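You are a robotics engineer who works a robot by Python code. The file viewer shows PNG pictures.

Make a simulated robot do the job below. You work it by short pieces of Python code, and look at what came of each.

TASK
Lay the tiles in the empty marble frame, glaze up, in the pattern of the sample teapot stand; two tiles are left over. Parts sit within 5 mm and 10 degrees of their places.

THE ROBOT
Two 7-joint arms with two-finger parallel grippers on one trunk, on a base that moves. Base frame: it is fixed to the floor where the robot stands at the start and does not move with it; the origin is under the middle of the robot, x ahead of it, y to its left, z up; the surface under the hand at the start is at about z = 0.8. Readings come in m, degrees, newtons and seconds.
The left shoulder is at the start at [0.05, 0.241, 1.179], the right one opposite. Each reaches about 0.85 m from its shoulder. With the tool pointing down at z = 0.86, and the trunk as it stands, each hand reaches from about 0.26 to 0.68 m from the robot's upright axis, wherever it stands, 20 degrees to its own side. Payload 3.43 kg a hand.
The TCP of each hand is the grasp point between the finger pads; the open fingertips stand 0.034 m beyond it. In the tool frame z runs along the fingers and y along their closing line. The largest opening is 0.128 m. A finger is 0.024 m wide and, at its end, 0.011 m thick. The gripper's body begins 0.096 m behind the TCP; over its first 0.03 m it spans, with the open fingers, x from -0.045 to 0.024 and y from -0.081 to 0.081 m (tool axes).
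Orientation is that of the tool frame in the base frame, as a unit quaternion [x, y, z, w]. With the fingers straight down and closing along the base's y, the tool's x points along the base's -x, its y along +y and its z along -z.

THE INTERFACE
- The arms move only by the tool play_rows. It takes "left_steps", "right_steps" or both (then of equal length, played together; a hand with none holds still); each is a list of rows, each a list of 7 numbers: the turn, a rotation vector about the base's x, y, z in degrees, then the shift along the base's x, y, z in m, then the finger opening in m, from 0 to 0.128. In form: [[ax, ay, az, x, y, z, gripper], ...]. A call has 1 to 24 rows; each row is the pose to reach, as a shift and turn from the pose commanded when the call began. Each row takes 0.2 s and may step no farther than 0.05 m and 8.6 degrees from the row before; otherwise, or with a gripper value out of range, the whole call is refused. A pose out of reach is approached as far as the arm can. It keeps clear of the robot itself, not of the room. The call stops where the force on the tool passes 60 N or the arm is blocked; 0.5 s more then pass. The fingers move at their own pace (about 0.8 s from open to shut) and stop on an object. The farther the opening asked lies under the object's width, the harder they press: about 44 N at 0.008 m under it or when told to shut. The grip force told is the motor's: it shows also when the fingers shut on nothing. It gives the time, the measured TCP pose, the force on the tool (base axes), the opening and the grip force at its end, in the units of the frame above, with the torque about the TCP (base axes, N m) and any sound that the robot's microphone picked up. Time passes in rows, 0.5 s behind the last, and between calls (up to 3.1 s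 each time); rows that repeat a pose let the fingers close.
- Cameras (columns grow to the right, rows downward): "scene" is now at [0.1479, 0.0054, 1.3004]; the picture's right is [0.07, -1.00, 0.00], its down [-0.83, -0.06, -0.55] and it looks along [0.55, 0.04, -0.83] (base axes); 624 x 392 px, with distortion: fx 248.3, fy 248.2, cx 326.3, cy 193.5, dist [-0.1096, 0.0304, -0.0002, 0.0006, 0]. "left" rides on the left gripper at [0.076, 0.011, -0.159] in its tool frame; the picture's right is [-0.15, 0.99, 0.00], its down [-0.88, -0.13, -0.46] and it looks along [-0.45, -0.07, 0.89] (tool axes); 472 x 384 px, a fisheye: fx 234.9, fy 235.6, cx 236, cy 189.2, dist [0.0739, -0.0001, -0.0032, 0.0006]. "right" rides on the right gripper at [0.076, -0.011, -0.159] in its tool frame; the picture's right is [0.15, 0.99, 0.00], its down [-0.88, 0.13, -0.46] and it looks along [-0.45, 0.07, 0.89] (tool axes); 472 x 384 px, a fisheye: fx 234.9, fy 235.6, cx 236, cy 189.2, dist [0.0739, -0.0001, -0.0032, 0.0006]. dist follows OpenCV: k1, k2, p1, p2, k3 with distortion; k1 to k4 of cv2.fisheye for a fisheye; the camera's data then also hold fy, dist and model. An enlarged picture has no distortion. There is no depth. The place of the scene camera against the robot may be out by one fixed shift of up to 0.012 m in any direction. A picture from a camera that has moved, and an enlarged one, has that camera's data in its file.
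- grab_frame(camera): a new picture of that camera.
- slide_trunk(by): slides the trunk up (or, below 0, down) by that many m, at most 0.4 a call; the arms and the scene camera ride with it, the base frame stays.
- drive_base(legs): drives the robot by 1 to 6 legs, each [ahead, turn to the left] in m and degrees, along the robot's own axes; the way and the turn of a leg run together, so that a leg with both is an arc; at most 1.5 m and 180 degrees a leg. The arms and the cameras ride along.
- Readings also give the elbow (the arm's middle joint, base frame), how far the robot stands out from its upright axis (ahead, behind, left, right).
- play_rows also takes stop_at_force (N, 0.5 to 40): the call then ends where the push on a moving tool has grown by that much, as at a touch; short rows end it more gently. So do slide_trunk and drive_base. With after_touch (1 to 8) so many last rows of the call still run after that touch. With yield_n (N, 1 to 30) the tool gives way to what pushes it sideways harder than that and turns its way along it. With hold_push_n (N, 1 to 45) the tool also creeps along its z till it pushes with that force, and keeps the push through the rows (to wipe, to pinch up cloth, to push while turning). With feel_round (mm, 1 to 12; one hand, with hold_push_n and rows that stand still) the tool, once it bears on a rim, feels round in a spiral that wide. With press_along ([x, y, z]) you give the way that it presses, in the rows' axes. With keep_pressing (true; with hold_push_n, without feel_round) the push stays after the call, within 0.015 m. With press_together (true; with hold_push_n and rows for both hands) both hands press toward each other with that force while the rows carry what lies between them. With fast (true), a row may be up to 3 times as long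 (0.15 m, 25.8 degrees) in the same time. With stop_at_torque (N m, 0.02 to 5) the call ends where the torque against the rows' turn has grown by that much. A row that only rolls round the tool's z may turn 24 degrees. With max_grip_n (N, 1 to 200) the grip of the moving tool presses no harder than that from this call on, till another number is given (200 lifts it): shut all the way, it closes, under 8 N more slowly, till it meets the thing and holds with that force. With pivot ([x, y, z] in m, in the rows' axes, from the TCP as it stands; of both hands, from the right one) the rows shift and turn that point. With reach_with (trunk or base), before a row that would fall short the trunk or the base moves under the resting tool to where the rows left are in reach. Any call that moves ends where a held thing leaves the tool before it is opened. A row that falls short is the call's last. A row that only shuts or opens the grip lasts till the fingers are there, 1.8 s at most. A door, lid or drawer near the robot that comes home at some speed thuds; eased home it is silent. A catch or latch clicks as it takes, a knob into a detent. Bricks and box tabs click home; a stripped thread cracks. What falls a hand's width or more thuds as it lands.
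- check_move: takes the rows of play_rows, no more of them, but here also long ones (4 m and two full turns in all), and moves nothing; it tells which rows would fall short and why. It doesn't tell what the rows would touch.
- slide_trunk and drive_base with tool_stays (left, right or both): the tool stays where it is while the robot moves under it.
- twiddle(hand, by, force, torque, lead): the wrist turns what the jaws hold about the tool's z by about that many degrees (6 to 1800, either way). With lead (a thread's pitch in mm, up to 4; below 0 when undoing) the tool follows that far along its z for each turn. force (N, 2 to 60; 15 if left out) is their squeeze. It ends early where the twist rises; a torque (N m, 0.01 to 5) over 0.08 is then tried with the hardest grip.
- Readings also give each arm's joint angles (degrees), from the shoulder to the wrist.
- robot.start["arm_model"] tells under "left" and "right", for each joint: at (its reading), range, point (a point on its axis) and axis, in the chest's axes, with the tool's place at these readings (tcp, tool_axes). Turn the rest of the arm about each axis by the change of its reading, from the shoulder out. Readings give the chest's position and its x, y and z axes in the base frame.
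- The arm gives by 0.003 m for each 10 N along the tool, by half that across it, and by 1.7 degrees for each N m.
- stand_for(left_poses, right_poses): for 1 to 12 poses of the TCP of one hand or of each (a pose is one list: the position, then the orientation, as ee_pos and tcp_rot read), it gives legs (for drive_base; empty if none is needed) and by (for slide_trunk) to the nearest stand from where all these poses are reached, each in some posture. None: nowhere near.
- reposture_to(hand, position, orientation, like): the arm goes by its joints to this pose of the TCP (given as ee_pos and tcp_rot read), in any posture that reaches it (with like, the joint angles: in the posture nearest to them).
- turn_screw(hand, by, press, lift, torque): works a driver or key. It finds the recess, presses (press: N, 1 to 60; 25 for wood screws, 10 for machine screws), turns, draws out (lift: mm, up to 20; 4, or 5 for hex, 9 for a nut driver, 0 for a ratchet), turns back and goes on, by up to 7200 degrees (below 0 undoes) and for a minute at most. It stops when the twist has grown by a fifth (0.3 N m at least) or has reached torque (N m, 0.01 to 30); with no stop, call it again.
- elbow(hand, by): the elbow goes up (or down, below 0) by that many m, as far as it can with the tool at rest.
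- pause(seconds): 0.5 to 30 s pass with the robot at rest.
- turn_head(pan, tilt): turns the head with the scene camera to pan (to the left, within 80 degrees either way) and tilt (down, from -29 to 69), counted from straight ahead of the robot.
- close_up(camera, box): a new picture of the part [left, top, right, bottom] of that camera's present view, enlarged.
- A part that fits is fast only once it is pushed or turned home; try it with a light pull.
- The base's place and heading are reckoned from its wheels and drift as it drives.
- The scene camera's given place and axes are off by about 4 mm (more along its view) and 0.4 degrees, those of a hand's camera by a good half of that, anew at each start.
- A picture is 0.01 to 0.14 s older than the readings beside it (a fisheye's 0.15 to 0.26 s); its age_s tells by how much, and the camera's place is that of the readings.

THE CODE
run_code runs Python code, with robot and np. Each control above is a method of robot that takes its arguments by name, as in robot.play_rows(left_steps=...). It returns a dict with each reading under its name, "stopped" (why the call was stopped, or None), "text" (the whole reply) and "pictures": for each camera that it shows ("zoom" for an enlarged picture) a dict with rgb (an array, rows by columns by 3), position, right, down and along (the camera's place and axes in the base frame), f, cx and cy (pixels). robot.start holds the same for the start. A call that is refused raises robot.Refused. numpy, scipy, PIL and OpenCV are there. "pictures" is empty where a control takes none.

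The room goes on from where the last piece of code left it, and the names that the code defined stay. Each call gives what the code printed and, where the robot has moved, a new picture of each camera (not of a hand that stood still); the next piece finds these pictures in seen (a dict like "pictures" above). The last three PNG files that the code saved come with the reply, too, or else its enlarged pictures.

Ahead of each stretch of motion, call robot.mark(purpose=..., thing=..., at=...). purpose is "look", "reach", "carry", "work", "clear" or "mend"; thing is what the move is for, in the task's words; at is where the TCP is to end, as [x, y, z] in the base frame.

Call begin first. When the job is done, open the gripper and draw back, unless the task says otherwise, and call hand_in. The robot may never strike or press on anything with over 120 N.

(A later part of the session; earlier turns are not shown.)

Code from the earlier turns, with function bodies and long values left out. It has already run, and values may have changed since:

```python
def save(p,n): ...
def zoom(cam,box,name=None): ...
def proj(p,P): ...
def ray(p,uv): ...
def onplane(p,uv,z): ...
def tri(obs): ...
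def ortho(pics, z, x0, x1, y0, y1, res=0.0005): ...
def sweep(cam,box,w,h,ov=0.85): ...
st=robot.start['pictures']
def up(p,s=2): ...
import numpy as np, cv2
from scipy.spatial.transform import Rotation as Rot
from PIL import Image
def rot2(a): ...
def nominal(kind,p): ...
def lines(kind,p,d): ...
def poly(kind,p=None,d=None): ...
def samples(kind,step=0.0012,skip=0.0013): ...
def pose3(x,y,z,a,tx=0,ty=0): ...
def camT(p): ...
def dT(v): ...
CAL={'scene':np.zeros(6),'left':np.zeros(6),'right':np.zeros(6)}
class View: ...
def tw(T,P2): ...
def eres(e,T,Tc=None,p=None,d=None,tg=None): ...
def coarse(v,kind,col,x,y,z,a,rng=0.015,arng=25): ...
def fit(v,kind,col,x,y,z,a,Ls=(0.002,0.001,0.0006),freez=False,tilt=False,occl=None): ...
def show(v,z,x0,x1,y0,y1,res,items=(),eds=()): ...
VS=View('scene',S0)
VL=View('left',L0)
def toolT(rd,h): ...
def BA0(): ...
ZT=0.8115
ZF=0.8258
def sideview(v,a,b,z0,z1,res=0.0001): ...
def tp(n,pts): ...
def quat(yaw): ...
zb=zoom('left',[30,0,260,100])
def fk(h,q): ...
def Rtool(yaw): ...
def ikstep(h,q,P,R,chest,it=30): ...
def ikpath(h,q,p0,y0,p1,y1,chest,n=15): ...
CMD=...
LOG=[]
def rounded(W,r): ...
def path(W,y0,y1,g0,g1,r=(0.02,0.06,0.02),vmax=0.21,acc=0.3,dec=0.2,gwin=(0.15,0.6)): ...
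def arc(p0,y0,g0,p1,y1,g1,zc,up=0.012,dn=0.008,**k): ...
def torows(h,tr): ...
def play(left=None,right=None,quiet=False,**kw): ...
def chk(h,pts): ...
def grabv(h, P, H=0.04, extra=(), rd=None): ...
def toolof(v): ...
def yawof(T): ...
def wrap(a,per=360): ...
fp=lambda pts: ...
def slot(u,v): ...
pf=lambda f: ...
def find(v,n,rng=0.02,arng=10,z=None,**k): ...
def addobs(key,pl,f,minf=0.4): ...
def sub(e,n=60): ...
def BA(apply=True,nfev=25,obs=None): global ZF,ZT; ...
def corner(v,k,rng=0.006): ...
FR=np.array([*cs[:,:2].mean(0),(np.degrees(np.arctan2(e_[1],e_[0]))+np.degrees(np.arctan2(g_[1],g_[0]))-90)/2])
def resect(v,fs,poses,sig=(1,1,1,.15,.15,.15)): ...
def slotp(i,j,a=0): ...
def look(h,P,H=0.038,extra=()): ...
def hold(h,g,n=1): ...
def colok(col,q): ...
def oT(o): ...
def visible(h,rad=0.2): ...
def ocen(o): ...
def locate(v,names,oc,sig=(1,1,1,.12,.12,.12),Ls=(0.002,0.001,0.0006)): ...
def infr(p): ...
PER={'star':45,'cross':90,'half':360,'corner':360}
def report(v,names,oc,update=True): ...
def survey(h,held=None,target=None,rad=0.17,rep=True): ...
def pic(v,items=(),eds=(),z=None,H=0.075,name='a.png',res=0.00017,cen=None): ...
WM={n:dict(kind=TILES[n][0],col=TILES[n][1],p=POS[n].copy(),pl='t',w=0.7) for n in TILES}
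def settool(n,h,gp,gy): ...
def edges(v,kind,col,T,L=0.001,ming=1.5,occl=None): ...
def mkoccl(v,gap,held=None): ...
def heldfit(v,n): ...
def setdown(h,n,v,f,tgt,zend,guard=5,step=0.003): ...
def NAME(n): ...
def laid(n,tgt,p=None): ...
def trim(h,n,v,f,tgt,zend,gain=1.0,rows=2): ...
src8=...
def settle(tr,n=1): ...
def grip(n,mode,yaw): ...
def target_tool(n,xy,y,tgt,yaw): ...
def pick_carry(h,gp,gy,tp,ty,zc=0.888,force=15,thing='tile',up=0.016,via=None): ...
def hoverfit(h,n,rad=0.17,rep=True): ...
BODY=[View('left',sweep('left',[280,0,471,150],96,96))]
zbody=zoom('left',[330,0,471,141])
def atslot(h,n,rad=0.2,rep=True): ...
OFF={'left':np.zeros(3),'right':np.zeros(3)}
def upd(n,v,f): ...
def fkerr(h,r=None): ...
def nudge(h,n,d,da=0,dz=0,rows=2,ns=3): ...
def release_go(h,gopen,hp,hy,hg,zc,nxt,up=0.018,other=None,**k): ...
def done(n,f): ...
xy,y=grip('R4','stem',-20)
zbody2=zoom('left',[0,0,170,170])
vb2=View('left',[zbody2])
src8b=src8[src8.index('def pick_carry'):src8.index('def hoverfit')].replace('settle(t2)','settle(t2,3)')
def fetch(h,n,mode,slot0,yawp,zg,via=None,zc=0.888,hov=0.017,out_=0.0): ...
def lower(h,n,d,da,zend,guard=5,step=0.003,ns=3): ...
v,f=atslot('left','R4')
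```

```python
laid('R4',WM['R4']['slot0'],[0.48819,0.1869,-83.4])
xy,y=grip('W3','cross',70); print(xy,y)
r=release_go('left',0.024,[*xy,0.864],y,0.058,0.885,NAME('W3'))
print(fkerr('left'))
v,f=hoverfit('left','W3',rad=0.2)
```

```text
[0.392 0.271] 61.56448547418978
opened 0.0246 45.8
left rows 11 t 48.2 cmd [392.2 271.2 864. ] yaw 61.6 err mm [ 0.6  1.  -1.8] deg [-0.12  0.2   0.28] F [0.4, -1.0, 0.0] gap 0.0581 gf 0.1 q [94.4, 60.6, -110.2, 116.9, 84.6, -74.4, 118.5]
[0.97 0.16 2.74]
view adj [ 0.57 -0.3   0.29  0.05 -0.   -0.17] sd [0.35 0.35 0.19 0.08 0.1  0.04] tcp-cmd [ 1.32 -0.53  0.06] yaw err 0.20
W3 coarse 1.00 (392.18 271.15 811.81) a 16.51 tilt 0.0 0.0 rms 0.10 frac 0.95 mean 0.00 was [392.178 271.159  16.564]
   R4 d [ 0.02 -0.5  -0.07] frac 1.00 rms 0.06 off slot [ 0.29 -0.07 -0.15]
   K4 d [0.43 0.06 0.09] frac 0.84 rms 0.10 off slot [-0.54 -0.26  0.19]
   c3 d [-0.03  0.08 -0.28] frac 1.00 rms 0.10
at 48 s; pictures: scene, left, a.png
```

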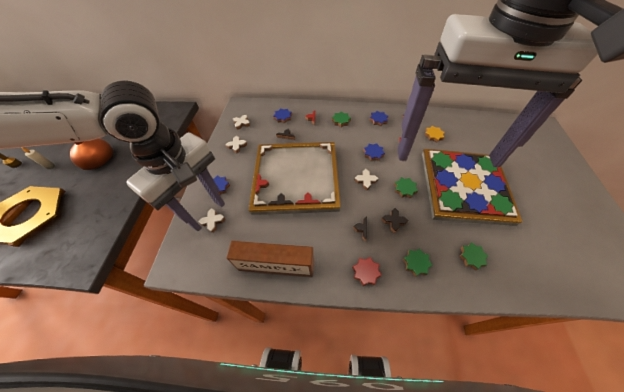

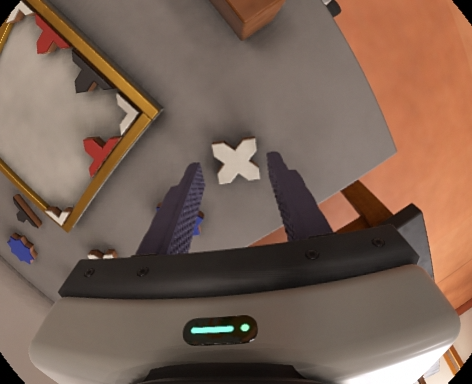

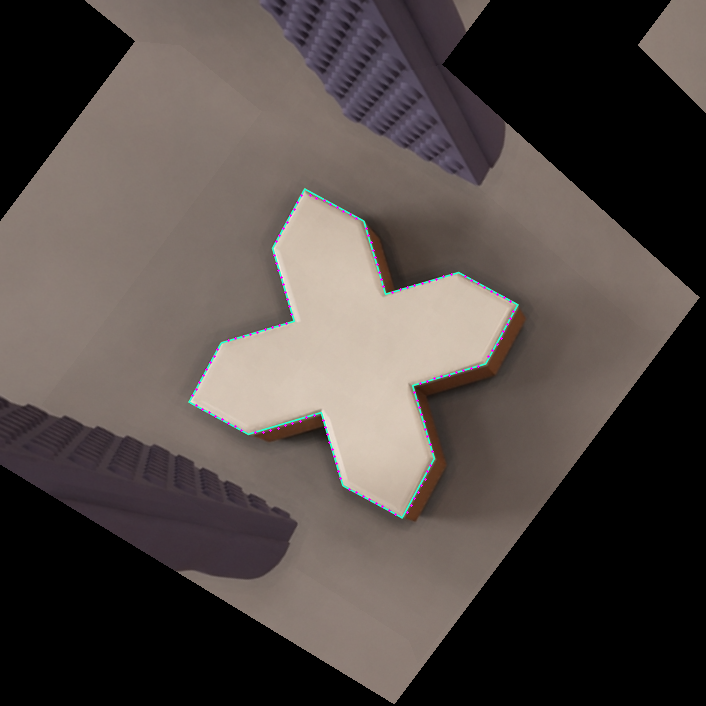

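```python
OFF['left']=np.array([0.0004,-0.0004,-0.0003])
v,f=fetch('left','W3','cross',slotp(-0.5,0.5,0),52,0.8365,zc=0.885)
```

```text
grip [0.392 0.271] 61.50678115380174 -> [0.495 0.127] 51.673551535263925
left rows 5 t 51.0 cmd [391.8 271.6 836.8] yaw 61.5 err mm [ 0.8 -0.4  0. ] deg [ 0.02 -0.26 -0.01] F [-0.2, 0.6, -1.0] gap 0.0405 gf 12.6 q [91.4, 59.5, -112.4, 115.4, 81.1, -70.6, 118.9]
left rows 15 t 54.1 cmd [494.5 127.2 868. ] yaw 51.7 err mm [ 1.7 -0.4 -0.4] deg [-0.26 -0.25 -0.23] F [-0.5, 0.5, 0.1] gap 0.0405 gf 12.2 q [91.0, 28.0, -104.6, 88.5, 91.2, -75.6, 111.8]
fk [ 1.14 -1.28  2.26]
view adj [ 0.91 -1.54 -0.83  0.09  0.08 -0.05] sd [0.14 0.19 0.09 0.04 0.04 0.02] tcp-cmd [ 1.12 -1.85 -0.94] yaw err -0.11
   R3 d [ 0.03  0.01 -0.04] frac 1.00 rms 0.07 off slot [-1.22  0.06 -0.49]
   R4 not seen well 0.12
   K4 d [-1.05  0.04 -0.31] frac 0.80 rms 0.14 off slot [-1.58 -0.1  -0.12]
   c0 d [-0.06  0.05 -0.16] frac 0.88 rms 0.05
   c1 d [0.04 0.09 0.03] frac 0.92 rms 0.09
   c3 d [-0.05 -0.05  0.04] frac 0.86 rms 0.12
expected [495.68 125.29 842.38] 6.56
held  (495.02 124.39 842.38) a 6.94 tilt 0.0 0.0 rms 0.18 frac 0.68 mean 0.07
freez (494.61 123.98 843.86) a 6.54 tilt 0.0 0.0 rms 0.11 frac 0.68 mean 0.02
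tilt  (495.21 124.41 842.06) a 6.61 tilt 1.2 -0.9 rms 0.09 frac 0.68 mean 0.02
held minus target (frame axes) [-0.15 -2.46  0.27] top above laid tops 16.36
at 54 s; pictures: scene, left, a.png
```

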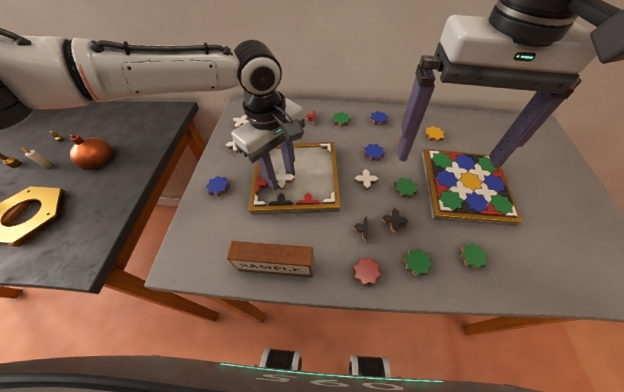

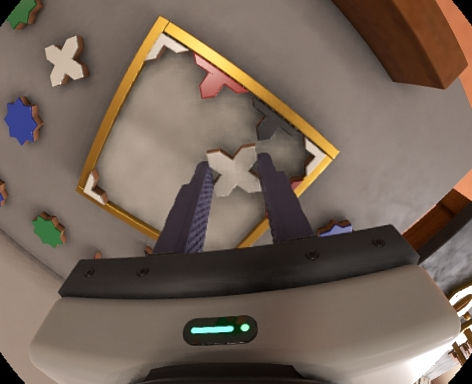

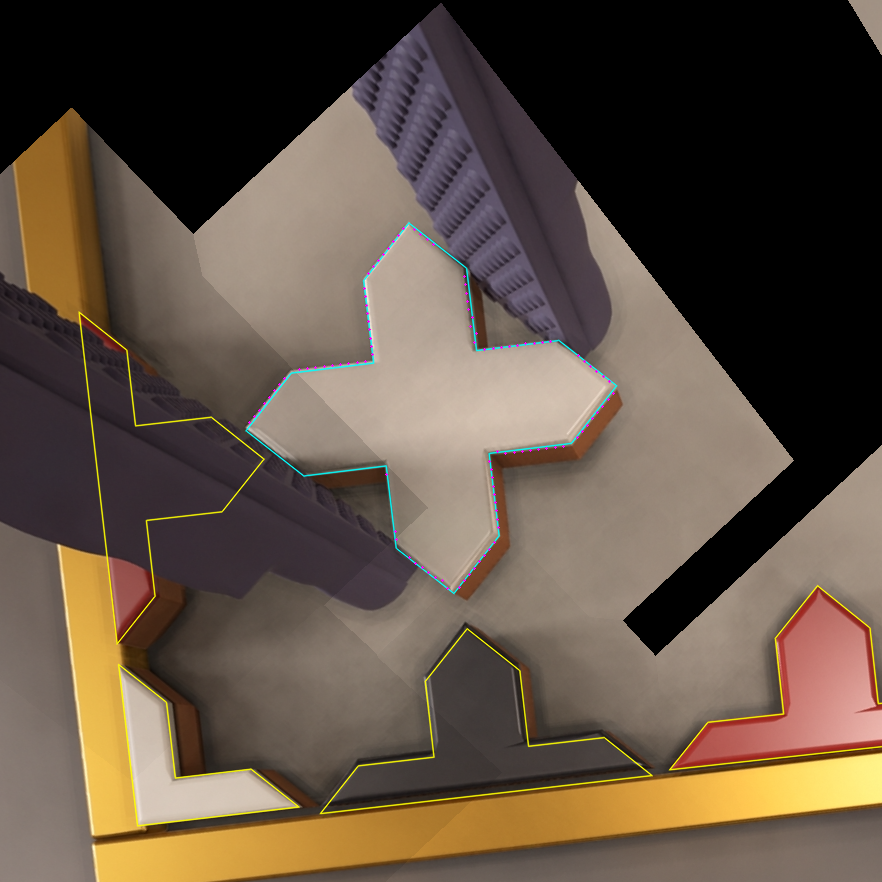

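```python
WM['K4']['p']=np.array([*(slotp(-1.5-0.7/60,0.5-0.22/60)[:2]),FR[2]+0.1]); WM['K4']['w']=0.5
def report(v,names,oc,update=True):
    for n in names:
        o=WM[n]; f=fit(v,o['kind'],o['col'],o['p'][0],o['p'][1],oT(o)[2,3],o['p'][2],Ls=(0.0015,0.0008,0.0006),occl=oc)
        if f is None or f['frac']<0.3: continue
        p=np.array([f['x'],f['y'],f['a']]); d=(p-o['p'])*[1e3,1e3,1]; s=''
        if 'slot' in o: e=infr(p)-infr(o['slot']); e[2]=wrap(e[2],PER[o['kind']]); s=' off slot %s'%e.round(2)
        good=f['frac']>0.55 and (o['col']!='black' or f['rms']<0.105)
        print('  ',n,'d',d.round(2),'frac %.2f rms %.2f'%(f['frac'],f['rms'])+s,'' if good else '(weak)'); v.fits[n]=f
        if update and good and o['kind']!='corner' and (o.get('w',1)<0.9 or np.abs(d[:2]).max()>0.35): o['p']=p; o['w']=1 if o['col']!='black' else 0.6
upd('W3',v,f)
r=lower('left','W3',[0.7,0.55],-0.25,0.8513)
v,f=atslot('left','W3')
```

```text
left rows 12 t 56.7 cmd [495.2 127.8 851.3] yaw 51.4 err mm [ 0.2  0.6 -0.3] deg [-0.26 -0.25  0.02] F [-0.5, 0.0, -0.8] gap 0.0405 gf 12.6 q [89.9, 27.7, -106.4, 87.8, 90.5, -73.3, 111.6]
fk [-0.02  0.3   0.87]
view adj [-0.01 -0.72 -0.16  0.01  0.15 -0.04] sd [0.12 0.17 0.08 0.04 0.03 0.02] tcp-cmd [ 0.14 -0.76 -0.51] yaw err 0.14
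   R3 d [ 0.05 -0.06 -0.02] frac 1.00 rms 0.07 off slot [-1.21 -0.01 -0.47] 
   K4 d [-0.88 -0.11 -0.19] frac 0.85 rms 0.15 off slot [-1.58 -0.23 -0.09] (weak)
   c0 d [-0.02  0.06 -0.11] frac 0.88 rms 0.04 
   c1 d [ 0.02  0.04 -0.02] frac 0.92 rms 0.10 
   c3 d [-0.03 -0.02 -0.03] frac 0.77 rms 0.06 
expected [494.76 126.04 826.1 ] 6.94
held  (495.01 126.20 826.10) a 6.56 tilt 0.0 0.0 rms 0.10 frac 0.59 mean 0.03
freez (494.34 125.59 827.86) a 6.54 tilt 0.0 0.0 rms 0.13 frac 0.78 mean -0.00
tilt  (494.79 125.99 826.30) a 6.60 tilt 1.0 -0.7 rms 0.12 frac 0.79 mean 0.04
held minus target (frame axes) [ 0.06 -0.65 -0.11] top above laid tops 0.08
at 57 s; pictures: scene, left, a.png
```

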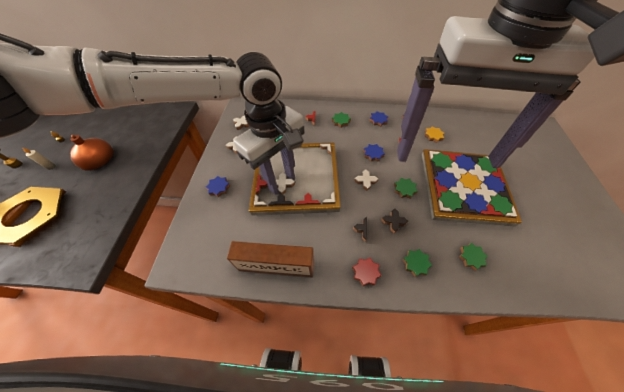

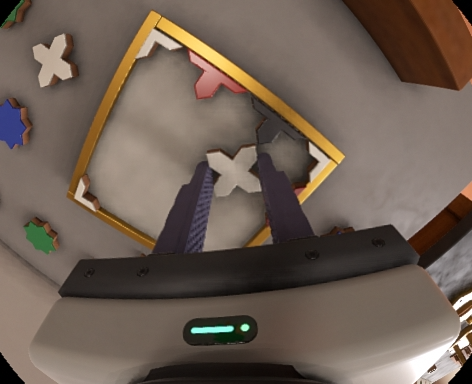

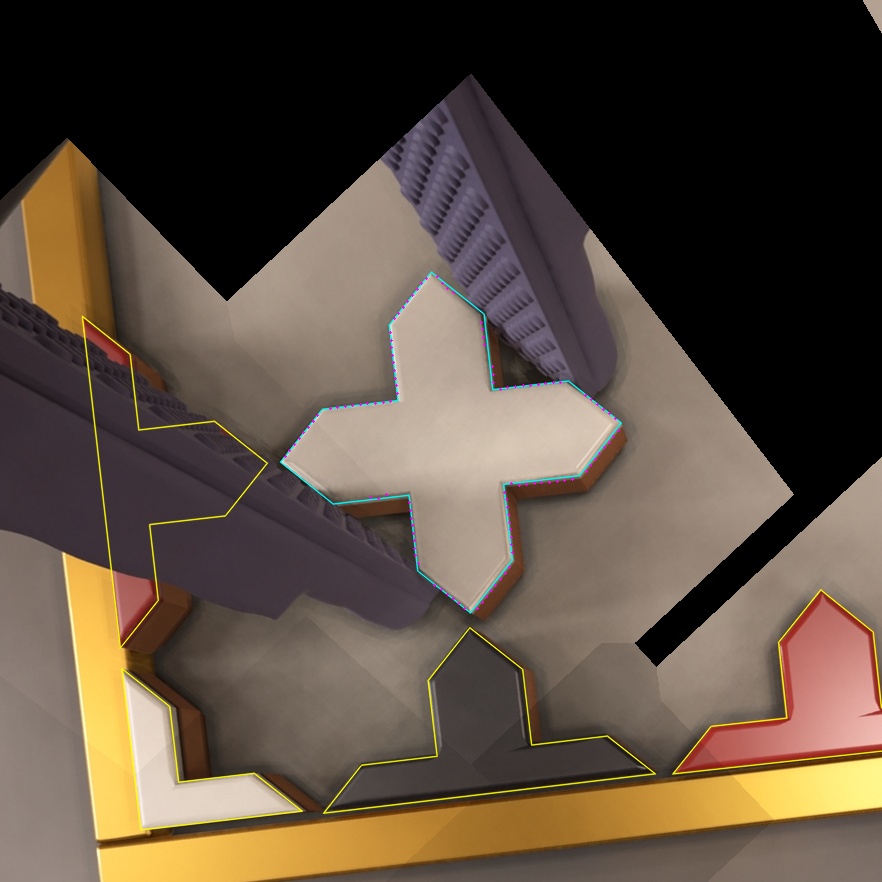

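```python
def calp(v,p):
    q=dict(p); T=v.T(); q.update(position=T[:3,3],right=T[:3,0],down=T[:3,1],along=T[:3,2]); return q
pA=calp(BODY[0],zbody); pB=calp(vb2,zbody2); pC=calp(VL,zb); h_=lambda u:(np.array(u,float)-.5)/2
for name,ob in [('notch',[(pA,(690,297)),(pB,(215,777))]),('stripe end up',[(pA,(447,415)),(pB,(393,775))]),('stripe end low',[(pA,(425,430)),(pB,(410,772))]),
  ('stripe far',[(pA,(523,157)),(pB,(343,828))]),('thigh cover in',[(pA,(290,617)),(pB,(545,722))]),('thigh cover out',[(pA,(248,818)),(pB,(647,630))]),('hip corner',[(pA,(650,680)),(pB,(170,540))]),('hip low',[(pA,(535,740)),(pB,(310,590))]),('pelvis corner',[(pA,(385,545)),(pB,(462,712))]),('pad',[(pA,(885,360)),(pB,(58,700))]),('knee',[(pA,(107,760)),(pB,(745,755))])]:
    X,res=tri([(p,h_(u)) for p,u in ob]); print(name,X.round(3),np.round(res,4))
# chest silhouette from the scene camera
for uv in [(330,366),(200,357),(450,376)]:
    d=ray(st['scene'],uv); o=st['scene']['position']; print([(o+d*(z-o[2])/d[2]).round(3) for z in (1.2,1.1,1.0,0.9)])
zl=zoom('scene',[100,270,624,392])
print([onplane(calp(VS,st['scene']),np.array(u,float),0.799).round(3) for u in [(150,289),(330,305),(600,320),(232,97),(552,113)]])
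```

```text
notch [0.057 0.047 0.806] [0.001 0.001]
stripe end up [0.051 0.031 0.725] [0.001 0.001]
stripe end low [0.049 0.029 0.713] [0.001 0.001]
stripe far [ 0.046 -0.036  0.718] [0.002 0.002]
thigh cover in [0.04  0.073 0.637] [0.001 0.001]
thigh cover out [0.047 0.185 0.647] [0.003 0.003]
hip corner [0.028 0.138 0.818] [0. 0.]
hip low [0.049 0.153 0.808] [0.002 0.002]
pelvis corner [0.023 0.055 0.672] [0.002 0.002]
pad [0.048 0.08  0.845] [0.002 0.002]
knee [0.107 0.138 0.531] [0.005 0.005]
[array([0.144, 0.004, 1.2  ]), array([0.139, 0.002, 1.1  ]), array([0.135, 0.001, 1.   ]), array([ 0.131, -0.001,  0.9  ])]
[array([0.142, 0.05 , 1.2  ]), array([0.136, 0.094, 1.1  ]), array([0.13 , 0.139, 1.   ]), array([0.124, 0.183, 0.9  ])]
[array([ 0.142, -0.038,  1.2  ]), array([ 0.137, -0.08 ,  1.1  ]), array([ 0.131, -0.123,  1.   ]), array([ 0.126, -0.166,  0.9  ])]
[array([0.234, 0.358, 0.799]), array([ 0.239, -0.001,  0.799]), array([ 0.233, -0.523,  0.799]), array([0.858, 0.367, 0.799]), array([ 0.878, -0.73 ,  0.799])]
at 57 s; pictures: 400_zoom.png
```

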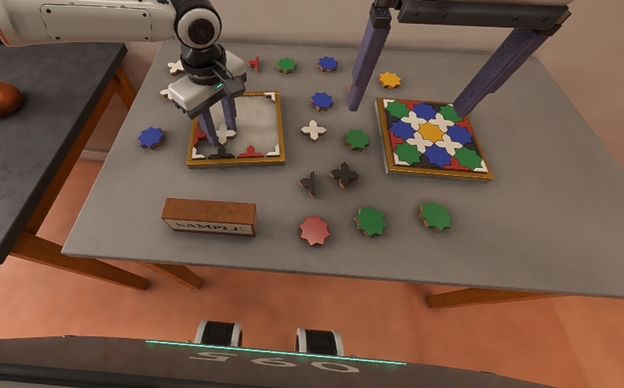

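```python
c=CMD['left']; p=c['p']+[0,0.0003,-0.0002]
robot.mark(purpose='carry',thing=NAME('W3'),at=list(map(float,p)))
r=play(left=[(p,c['yaw'],0.)]*3)
laid('W3',WM['W3']['slot0'])
# scene view before the turn, as a reference for the scene camera
c=CMD['left']; p=c['p'].copy(); park=[0.45,0.33,0.96]
robot.mark(purpose='clear',thing='white cross tile',at=park)
r=play(left=hold('left',0.05,1),quiet=True)
r=play(left=settle(path([p,p+[0,0,0.075],park],c['yaw'],45,0.05,0.05,r=(0.055,0.06,0.1))))
def scenev(box=(160,90,540,305)):
    v=View('scene',sweep('scene',list(box),104,65)); v.fits={}; return v
none=lambda E: np.zeros(len(E),bool)
vs=scenev(); names=[n for n in WM if n not in('W1','W2','B4','K2','R2','B2')]
u,sd=locate(vs,names,none,sig=(3,3,3,.4,.4,.4),Ls=(0.005,0.003,0.0015,0.0008)); print(u,sd); report(vs,[n for n in names if WM[n]['pl']=='f'],none,update=False)
SREF=dict(T=vs.T().copy(),T0=vs.T0.copy())
Image.fromarray(show(vs,ZF,0.41,0.65,-0.02,0.22,0.0003,[(o['kind'],oT(o)) for o in WM.values() if o['pl']=='f'])).save('a.png')
robot.mark(purpose='reach',thing='black half-cross tile',at=[0.397,-0.048,0.837])
r=robot.drive_base(legs=[[0,7]]); LOG.append(r); print(r['text'])
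```

```text
left rows 3 t 57.4 cmd [495.2 128.1 851.1] yaw 51.4 err mm [0.2 0.3 0. ] deg [-0.11 -0.31  0.02] F [-0.3, -0.5, -0.2] gap 0.0405 gf 12.7 q [89.9, 27.7, -106.4, 87.8, 90.5, -73.3, 111.6]
left rows 12 t 60.7 cmd [450. 330. 960.] yaw 45.0 err mm [ 0.2  0.3 -0.1] deg [-0.11 -0.04 -0.08] F [-0.4, 0.6, -0.3] gap 0.0494 gf 0.0 q [103.9, 62.6, -104.0, 103.3, 95.8, -86.7, 84.7]
[0.299 0.223 0.225 0.102 0.32  0.093] [0.091 0.151 0.126 0.012 0.012 0.008]
   W3 d [ 0.23 -0.71 -0.17] frac 0.92 rms 0.13 off slot [ 0.14 -0.73 -0.17] 
   R3 d [-0.04 -0.17 -0.03] frac 0.99 rms 0.07 off slot [-1.31 -0.12 -0.48] 
   R4 d [0.15 0.08 0.02] frac 0.96 rms 0.12 off slot [ 0.46 -0.   -0.13] 
   K4 d [-0.48 -0.22  0.12] frac 0.78 rms 0.11 off slot [-1.2  -0.38  0.22] (weak)
   c0 d [0.08 0.03 0.08] frac 1.00 rms 0.09 
   c1 d [ 0.11  0.16 -0.19] frac 0.85 rms 0.10 
   c2 d [ 0.05 -0.32 -0.03] frac 0.97 rms 0.12 
   c3 d [-0.02  0.01 -0.19] frac 1.00 rms 0.10 
clock: 61.9
left_ee_pos: [0.4041, 0.3855, 0.9603]
left_tcp_rot: [-0.44, 0.898, -0.001, 0.0]
left_ft_force: [-0.7, 0.0, 0.1]
left_ft_torque: [0.01, 0.01, 0.0]
left_finger_gap: 0.0494
left_grip_force: 0.0
left_joint angles: [103.9, 62.6, -104.0, 103.3, 95.8, -86.7, 84.8]
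left_elbow: [0.1407, 0.5297, 1.2089]
right_ee_pos: [0.426, -0.1072, 1.0596]
right_tcp_rot: [-0.063, 0.998, 0.0, 0.0]
right_ft_force: [-0.2, 0.2, -0.5]
right_ft_torque: [0.0, 0.01, -0.01]
right_finger_gap: 0.128
right_grip_force: 0.0
right_joint angles: [100.5, 40.7, -80.4, 108.9, -76.9, 102.8, -109.7]
right_elbow: [0.3444, -0.3866, 1.2234]
trunk travel left (down, up): [-0.348, 0.053]
robot x, y, heading: [-0.0006, -0.0024, 7.4]
stands out: [0.513, 0.28, 0.574, 0.491]
chest position: [-0.0001, 0.0011, 1.1757]
chest axes: [[0.992, 0.1262, 0.0], [-0.1262, 0.992, -0.0001], [0.0, 0.0001, 1.0]]
head pan, tilt: [4.0, 56.3]
at 62 s; pictures: scene, right, left, a.png
```

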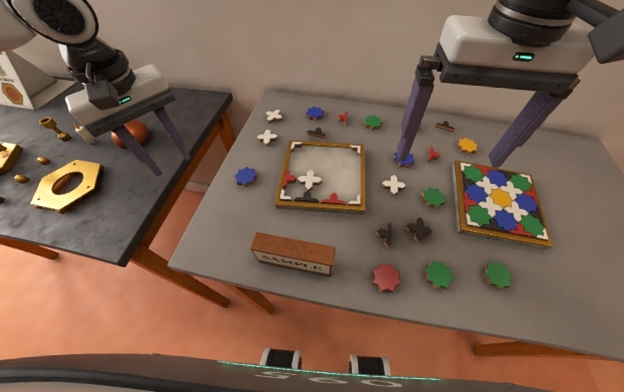

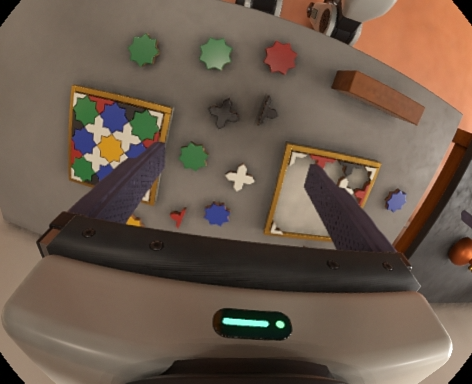

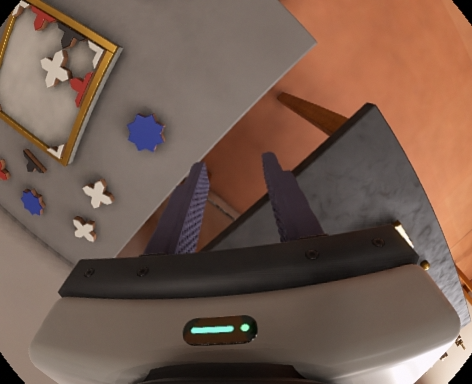

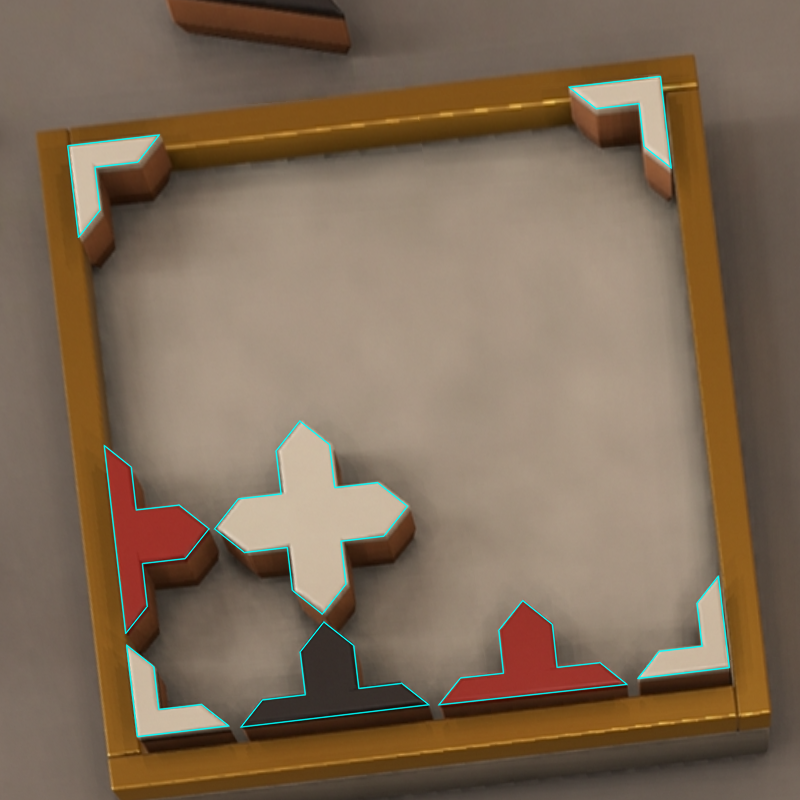

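```python
D=np.linalg.inv(SREF['T0'])@SREF['T']; CAL['scene']=np.r_[D[:3,3]*1e3,Rot.from_matrix(D[:3,:3]).as_rotvec(degrees=True)]
WM['W3']['p']=np.array([*slotp(-0.5+0.1/60,0.5-0.7/60)[:2],FR[2]-0.15]); WM['W3']['w']=1
HEAD=[0.0]; BASE=np.array([0.,0.])
def rebase(r):
    # commanded poses ride with the base
    ax=np.array(r['chest axes']); hd=np.degrees(np.arctan2(ax[0,1],ax[0,0])); b=np.array(r['robot x, y, heading'][:2])-[-0.0006,-0.0025]
    for h in CMD:
        c=CMD[h]; c['p']=np.array([*(b+rot2(hd-HEAD[0])@(c['p'][:2]-BASE)),c['p'][2]]); c['yaw']+=hd-HEAD[0]
        print(h,c['p']*1e3,round(c['yaw'],2),'reading minus cmd',((np.array(r[h+'_ee_pos'])-c['p'])*1e3).round(1), round(wrap(yawof(toolT(r,h))-c['yaw']),2))
    HEAD[0]=hd; BASE[:]=b
def moveworld(A):
    global FR
    a=np.degrees(np.arctan2(A[1,0],A[0,0])); g=lambda p: np.array([*(A[:2,:2]@p[:2]+A[:2,2]),p[2]+a])
    for o in WM.values():
        for k in ('p','slot','slot0','tgt'):
            if k in o: o[k]=g(o[k])
    FR=g(FR)
def planar(v,pts):
    Ai=np.linalg.inv(v.adj); o=v.T()[:3,3]; P=np.array([[*p[:2],ZT] for p in pts]); Q=P@Ai[:3,:3].T+Ai[:3,3]
    a=P[:,:2]-P[:,:2].mean(0); b=Q[:,:2]-Q[:,:2].mean(0); th=np.degrees(np.arctan2((a[:,0]*b[:,1]-a[:,1]*b[:,0]).sum(),(a*b).sum()))
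    A=np.eye(3); A[:2,:2]=rot2(th); A[:2,2]=Q[:,:2].mean(0)-rot2(th)@P[:,:2].mean(0); print('shift at the work',((Q-P).mean(0)*1e3).round(2),'turn %.3f'%th); return A
rebase(r)
vs=scenev((220,90,540,305)); names=[n for n in WM if n not in('B3','K2','B2')]
u,sd=locate(vs,names,none,sig=(3,3,3,.15,.15,.6),Ls=(0.005,0.003,0.0015,0.0008)); print(u,sd); A=planar(vs,[o['p'] for o in WM.values()])
vr=View('right',sweep('right',[110,25,420,250],80,80)); vr.fits={}
oc=mkoccl(vr,0.128); u,sd=locate(vr,[n for n in WM if WM[n]['p'][0]<0.67 and n!='W2'],oc,sig=(3,3,3,.2,.2,.6),Ls=(0.005,0.003,0.0015,0.0008)); print(u,sd); A2=planar(vr,[o['p'] for o in WM.values()]); print((toolof(vr)[:3,3]-CMD['right']['p'])*1e3)
report(vs,names,none,update=False)
```

```text
left [404.756 384.252 960.   ] 52.25 reading minus cmd [-0.7  1.2  0.3] -0.04
right [ 426.914 -106.879 1060.   ] 7.25 reading minus cmd [-0.9 -0.3 -0.4] -0.03
[-0.8   -0.615 -0.28  -0.001 -0.021 -0.016] [0.086 0.134 0.115 0.01  0.011 0.007]
shift at the work [0.63 0.74 0.13] turn 0.016
[ 0.878 -0.717  1.058 -0.028  0.084  0.041] [0.2   0.139 0.118 0.018 0.027 0.008]
shift at the work [-0.18  0.77 -0.69] turn -0.041
[-0.035 -0.544 -0.105]
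   B1 d [ 0.07  0.14 -0.13] frac 0.61 rms 0.11 
   B4 d [-0.    0.01 -0.01] frac 0.75 rms 0.11 
   G1 d [ 0.09  0.11 -0.22] frac 0.64 rms 0.12 
   G2 d [ 0.1  -0.15 -0.04] frac 0.68 rms 0.13 
   G3 d [-0.01  0.1   0.  ] frac 0.97 rms 0.15 
   G4 d [ 0.04 -0.16 -0.  ] frac 0.75 rms 0.10 
   Y d [ 0.05 -0.13 -0.19] frac 0.87 rms 0.14 
   RS d [0.01 0.12 0.02] frac 1.00 rms 0.11 
   W1 d [-0.05 -0.07 -0.01] frac 0.88 rms 0.12 
   W2 d [0.15 0.07 0.19] frac 0.90 rms 0.16 
   W3 d [0.02 0.03 0.04] frac 0.93 rms 0.14 off slot [ 0.12 -0.68 -0.11] 
   W4 d [-0.07  0.07  0.01] frac 0.99 rms 0.12 
   KC d [-0.28 -0.09  0.11] frac 0.73 rms 0.12 (weak)
   R1 d [-0.16  0.13  0.12] frac 0.94 rms 0.11 
   R2 d [-0.01 -0.01 -0.17] frac 0.96 rms 0.12 
   R3 d [-0.02 -0.09 -0.12] frac 1.00 rms 0.09 off slot [-1.27 -0.04 -0.57] 
   R4 d [0.02 0.06 0.08] frac 0.96 rms 0.10 off slot [ 0.32 -0.01 -0.07] 
   K1 d [ 0.36 -0.16  1.02] frac 0.66 rms 0.16 (weak)
   K3 d [-0.25 -0.46  0.11] frac 0.62 rms 0.11 (weak)
   K4 d [-0.47 -0.11  0.03] frac 0.71 rms 0.09 off slot [-1.18 -0.28  0.13] 
   c0 d [ 0.15 -0.19  0.29] frac 1.00 rms 0.12 
   c1 d [-0.05  0.33  0.15] frac 0.88 rms 0.12 
   c2 d [ 0.16 -0.34 -0.25] frac 0.97 rms 0.12 
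   c3 d [ 0.02 -0.06  0.07] frac 1.00 rms 0.09
at 62 s; pictures: 459_zoom.png, 460_zoom.png, 461_zoom.png
```

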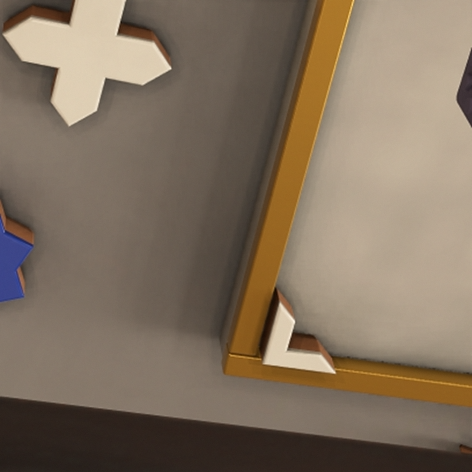

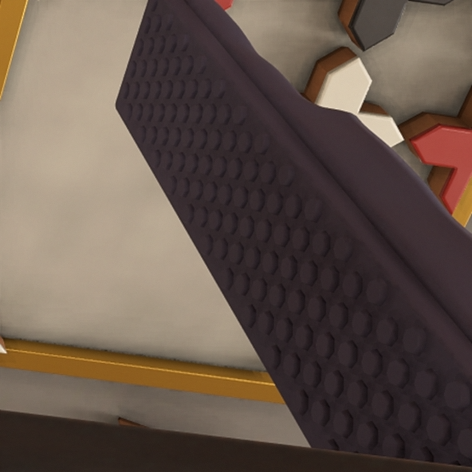

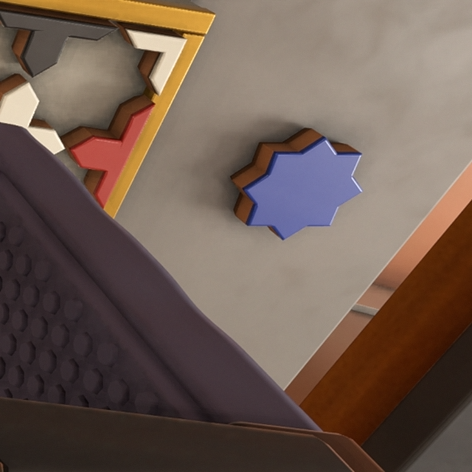

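```python
WM['K4']['p']=np.array([*(slotp(-1.5-1.1/60,0.5-0.27/60)[:2]),FR[2]+0.1])
OFF['right']=np.array([0,-0.0004,-0.0002])
xy,y=grip('K3','basetip',0); print(xy,y); c=CMD['right']
robot.mark(purpose='reach',thing=NAME('K3'),at=[*map(float,xy),0.841])
r=play(right=settle(path([c['p'],[*xy,0.95],[*xy,0.864]],c['yaw'],y,0.128,0.046,r=(0.1,0.06,0.06),gwin=(0,0.9),dec=0.15),2)); print(fkerr('right'))
v,f=hoverfit('right','K3',rad=0.2)
```

```text
[ 0.398 -0.055] -3.093040563738782
right rows 12 t 64.3 cmd [398.2 -54.9 864. ] yaw -3.1 err mm [-1.   0.4  0.2] deg [-0.12 -0.11  0.11] F [0.1, -0.6, -0.1] gap 0.0458 gf 0.0 q [81.4, 33.2, -95.1, 112.7, -100.6, 83.9, -89.4]
[-11.74 -49.42   0.8 ]
view adj [-0.55 -0.58 -0.35 -0.02  0.05  0.06] sd [0.31 0.25 0.16 0.05 0.08 0.02] tcp-cmd [-0.98 -0.32 -0.5 ] yaw err 0.04
K3 coarse 0.50 (397.35 -70.16 811.81) a 87.06 tilt 0.0 0.0 rms 0.10 frac 0.65 mean 0.01 was [397.444 -69.827  86.907]
   W3 d [-0.12  0.04  0.08] frac 0.35 rms 0.16 off slot [-0.02 -0.65 -0.07] (weak)
   R3 d [ 0.08 -0.05 -0.14] frac 0.72 rms 0.09 off slot [-1.17 -0.   -0.59] 
   K4 d [ 0.72  0.03 -0.03] frac 0.79 rms 0.17 off slot [-0.39 -0.32  0.07] (weak)
at 64 s; pictures: scene, right, a.png
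```

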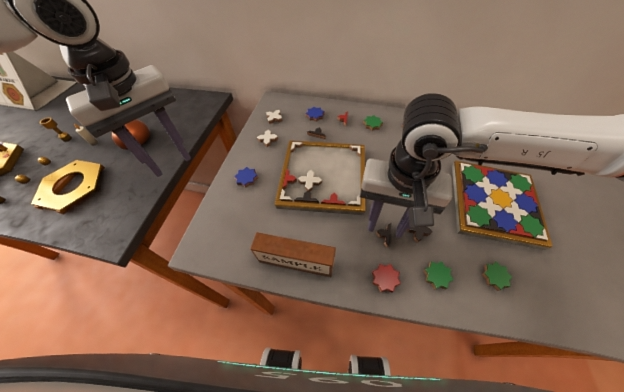

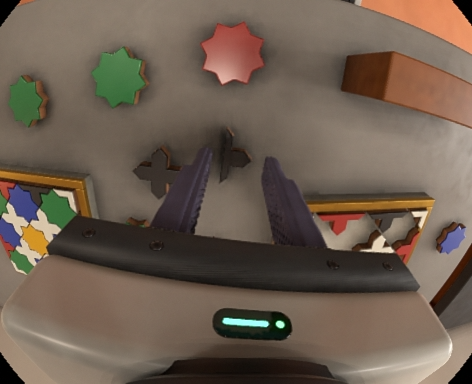

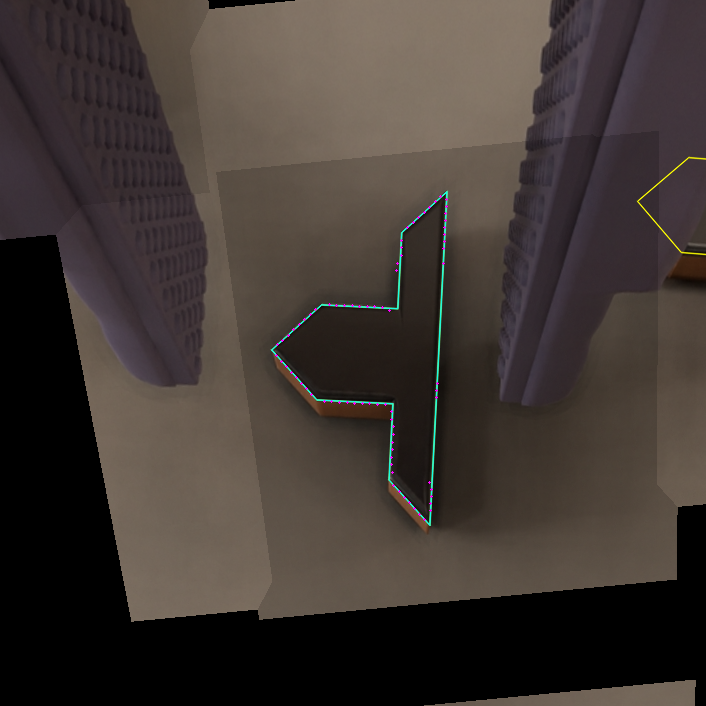

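```python
def fkerr(h,r=None):
    r=LOG[-1] if r is None else r; T,_,_=fk(h,r[h+'_joint angles']); p=T[:3,3]
    return ((np.array([*(BASE+rot2(HEAD[0])@p[:2]),p[2]+r['chest position'][2]])-CMD[h]['p'])*1e3).round(2)
OFF['right']=np.array([-0.0004,-0.0003,-0.0003])
v,f=fetch('right','K3','basetip',slotp(-0.5,-1.5,90),6,0.8408,out_=0.0004,zc=0.892)
```

```text
grip [ 0.398 -0.055] -2.9355283222252515 -> [0.507 0.022] 6.673551535263926
right rows 5 t 67.1 cmd [398.5 -55.  841.1] yaw -2.9 err mm [-0.4 -0.4 -0.2] deg [-0.23  0.01 -0.04] F [0.1, 0.7, -0.2] gap 0.0277 gf 12.7 q [79.3, 32.8, -96.6, 111.1, -103.1, 82.0, -89.9]
right rows 14 t 70.0 cmd [507.5  22.4 872.3] yaw 6.7 err mm [ 1.2 -1.6 -0.3] deg [ 0.12 -0.11 -0.02] F [-0.1, 0.1, 0.0] gap 0.0277 gf 13.3 q [82.9, 14.3, -92.3, 76.8, -95.8, 84.6, -116.5]
fk [ 0.05 -0.14  0.12]
view adj [ 0.17 -0.7  -0.18  0.06 -0.09  0.  ] sd [0.2  0.13 0.07 0.03 0.05 0.01] tcp-cmd [ 0.42 -0.8   0.28] yaw err -0.09
   W3 d [-0.02  0.    0.05] frac 0.86 rms 0.11 off slot [ 0.08 -0.7  -0.1 ] 
   R3 d [ 0.06  0.   -0.06] frac 0.95 rms 0.04 off slot [-1.19  0.05 -0.51] 
   R4 d [ 0.07  0.03 -0.05] frac 0.98 rms 0.07 off slot [ 0.37 -0.05 -0.19] 
   K4 d [-1.38 -0.81  0.02] frac 0.57 rms 0.12 off slot [-2.56 -0.91  0.12] (weak)
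   c0 d [-0.07  0.09 -0.2 ] frac 1.00 rms 0.04 
   c3 d [-0.   0.  -0.2] frac 0.86 rms 0.09 
expected [509.7    6.71 843.62] 96.58
held  (509.24 6.71 843.62) a 96.64 tilt 0.0 0.0 rms 0.12 frac 0.66 mean 0.01
freez (509.53 6.76 842.98) a 96.61 tilt 0.0 0.0 rms 0.12 frac 0.67 mean 0.04
tilt  (510.12 6.82 840.61) a 96.94 tilt 3.5 -1.6 rms 0.13 frac 0.64 mean 0.05
held minus target (frame axes) [ 0.3  -0.59 -0.03] top above laid tops 17.61
at 70 s; pictures: scene, right, a.png
```

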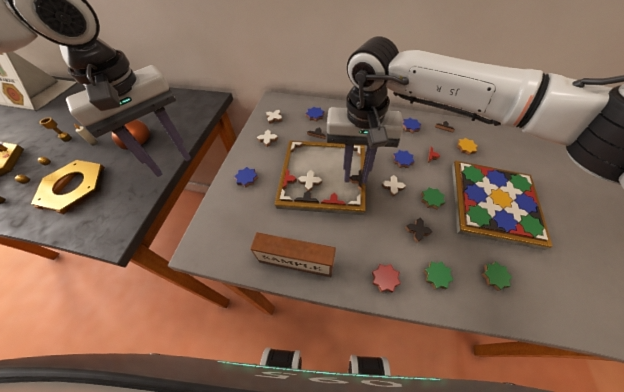

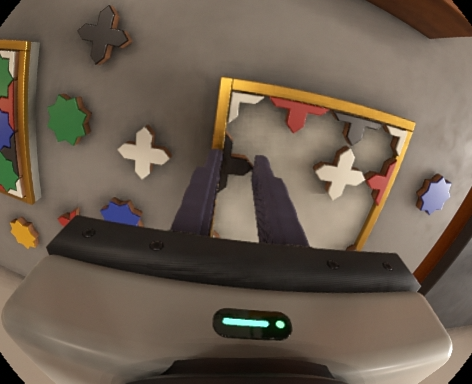

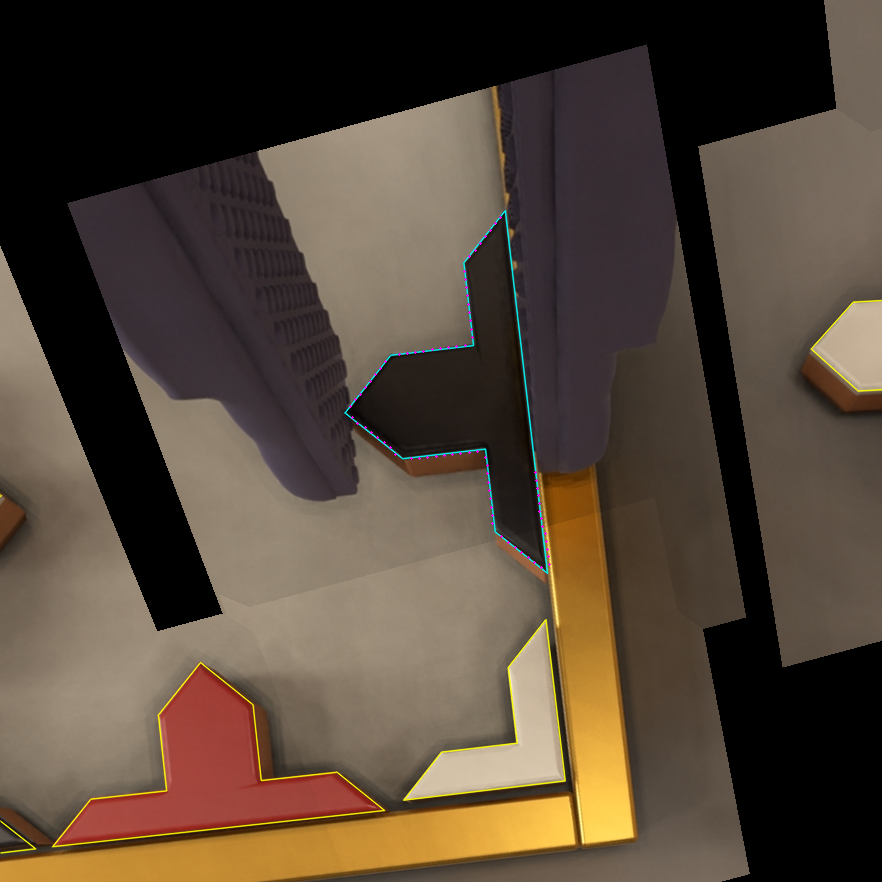

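```python
upd('K3',v,f)
r=lower('right','K3',[-0.25,0.4],0.0,0.8563)
v,f=atslot('right','K3',rep=False)
```

```text
right rows 12 t 72.6 cmd [507.3  22.8 856.3] yaw 6.7 err mm [-1.  -1.4 -0.2] deg [ 0.01 -0.11 -0.02] F [-0.5, -0.1, 0.4] gap 0.0277 gf 11.8 q [81.4, 14.0, -93.1, 76.2, -96.9, 83.0, -116.5]
fk [-0.71  0.38 -0.33]
view adj [-0.65 -0.99 -0.22  0.06 -0.05 -0.09] sd [0.18 0.12 0.07 0.03 0.05 0.01] tcp-cmd [-0.76 -0.84 -0.48] yaw err -0.10
expected [507.8    7.08 826.86] 96.64
held  (507.84 6.87 826.86) a 96.73 tilt 0.0 0.0 rms 0.13 frac 0.59 mean 0.06
freez (506.61 6.46 830.10) a 96.98 tilt 0.0 0.0 rms 0.14 frac 0.67 mean 0.01
tilt  (507.41 6.60 827.07) a 97.42 tilt 4.6 -0.2 rms 0.12 frac 0.63 mean 0.05
held minus target (frame axes) [-1.07 -0.27  0.06] top above laid tops 0.84
at 73 s; pictures: scene, right, a.png
```

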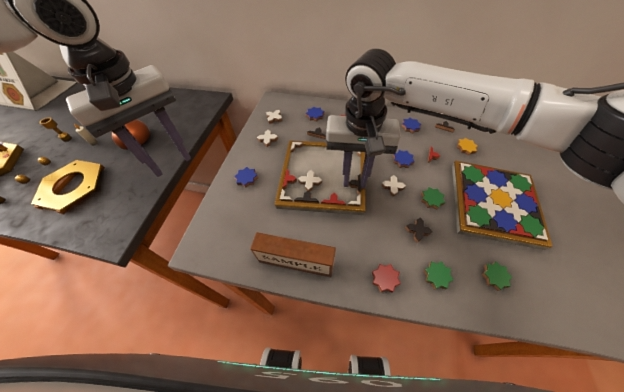

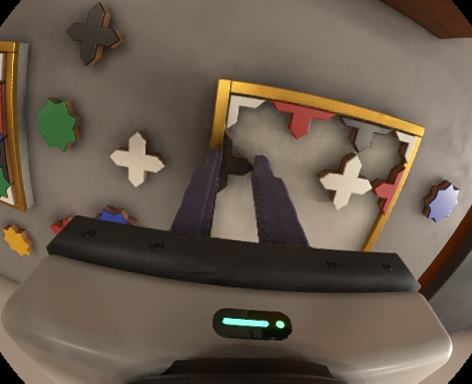

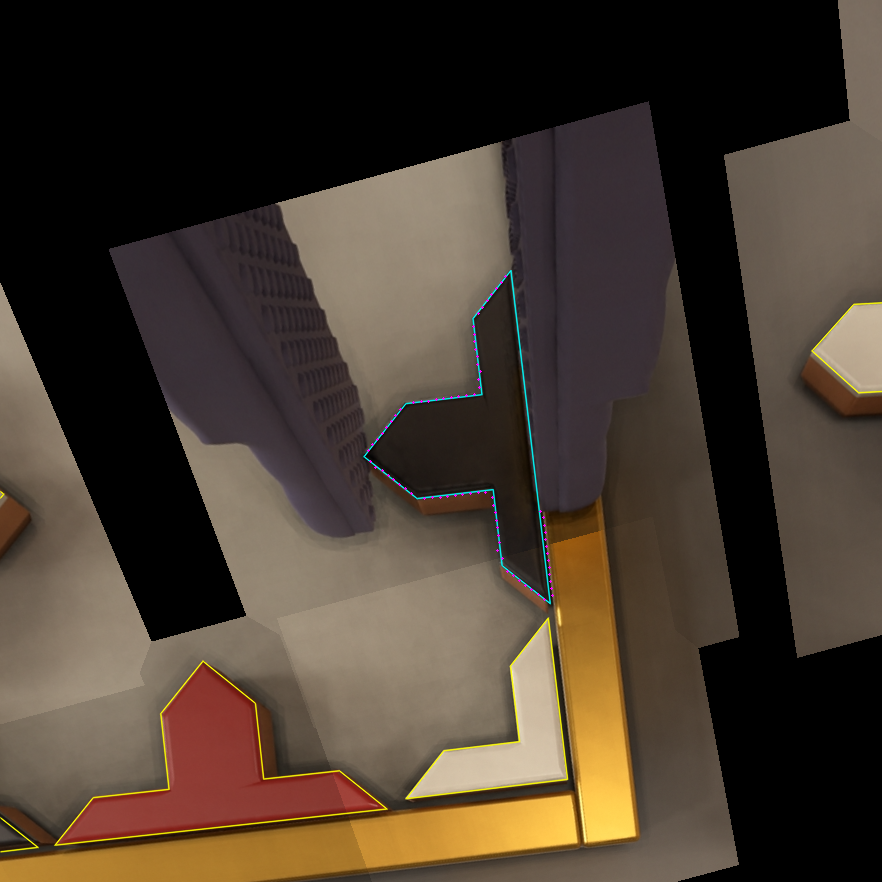

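```python
r=nudge('right','K3',[0.6,0.05])
v,f=atslot('right','K3',rep=False)
```

```text
right rows 5 t 73.7 cmd [507.9  22.8 856.3] yaw 6.7 err mm [-1.6 -1.2 -0.1] deg [ 0.01 -0.11 -0.02] F [0.0, -0.1, -0.7] gap 0.0277 gf 11.7 q [81.4, 14.0, -93.1, 76.2, -96.9, 83.0, -116.5]
fk [-1.31  0.33 -0.23]
view adj [-1.   -0.96 -0.11  0.07 -0.05 -0.09] sd [0.18 0.12 0.07 0.03 0.05 0.01] tcp-cmd [-1.32 -0.76 -0.33] yaw err -0.09
expected [507.84   7.22 827.  ] 96.65
held  (507.83 7.24 827.00) a 96.64 tilt 0.0 0.0 rms 0.13 frac 0.63 mean -0.00
freez (508.35 7.32 825.90) a 96.56 tilt 0.0 0.0 rms 0.15 frac 0.63 mean 0.04
tilt  (508.78 7.37 824.20) a 96.76 tilt 2.1 -1.4 rms 0.13 frac 0.65 mean 0.03
held minus target (frame axes) [-1.03  0.1  -0.04] top above laid tops 0.99
at 74 s; pictures: scene, a.png
```

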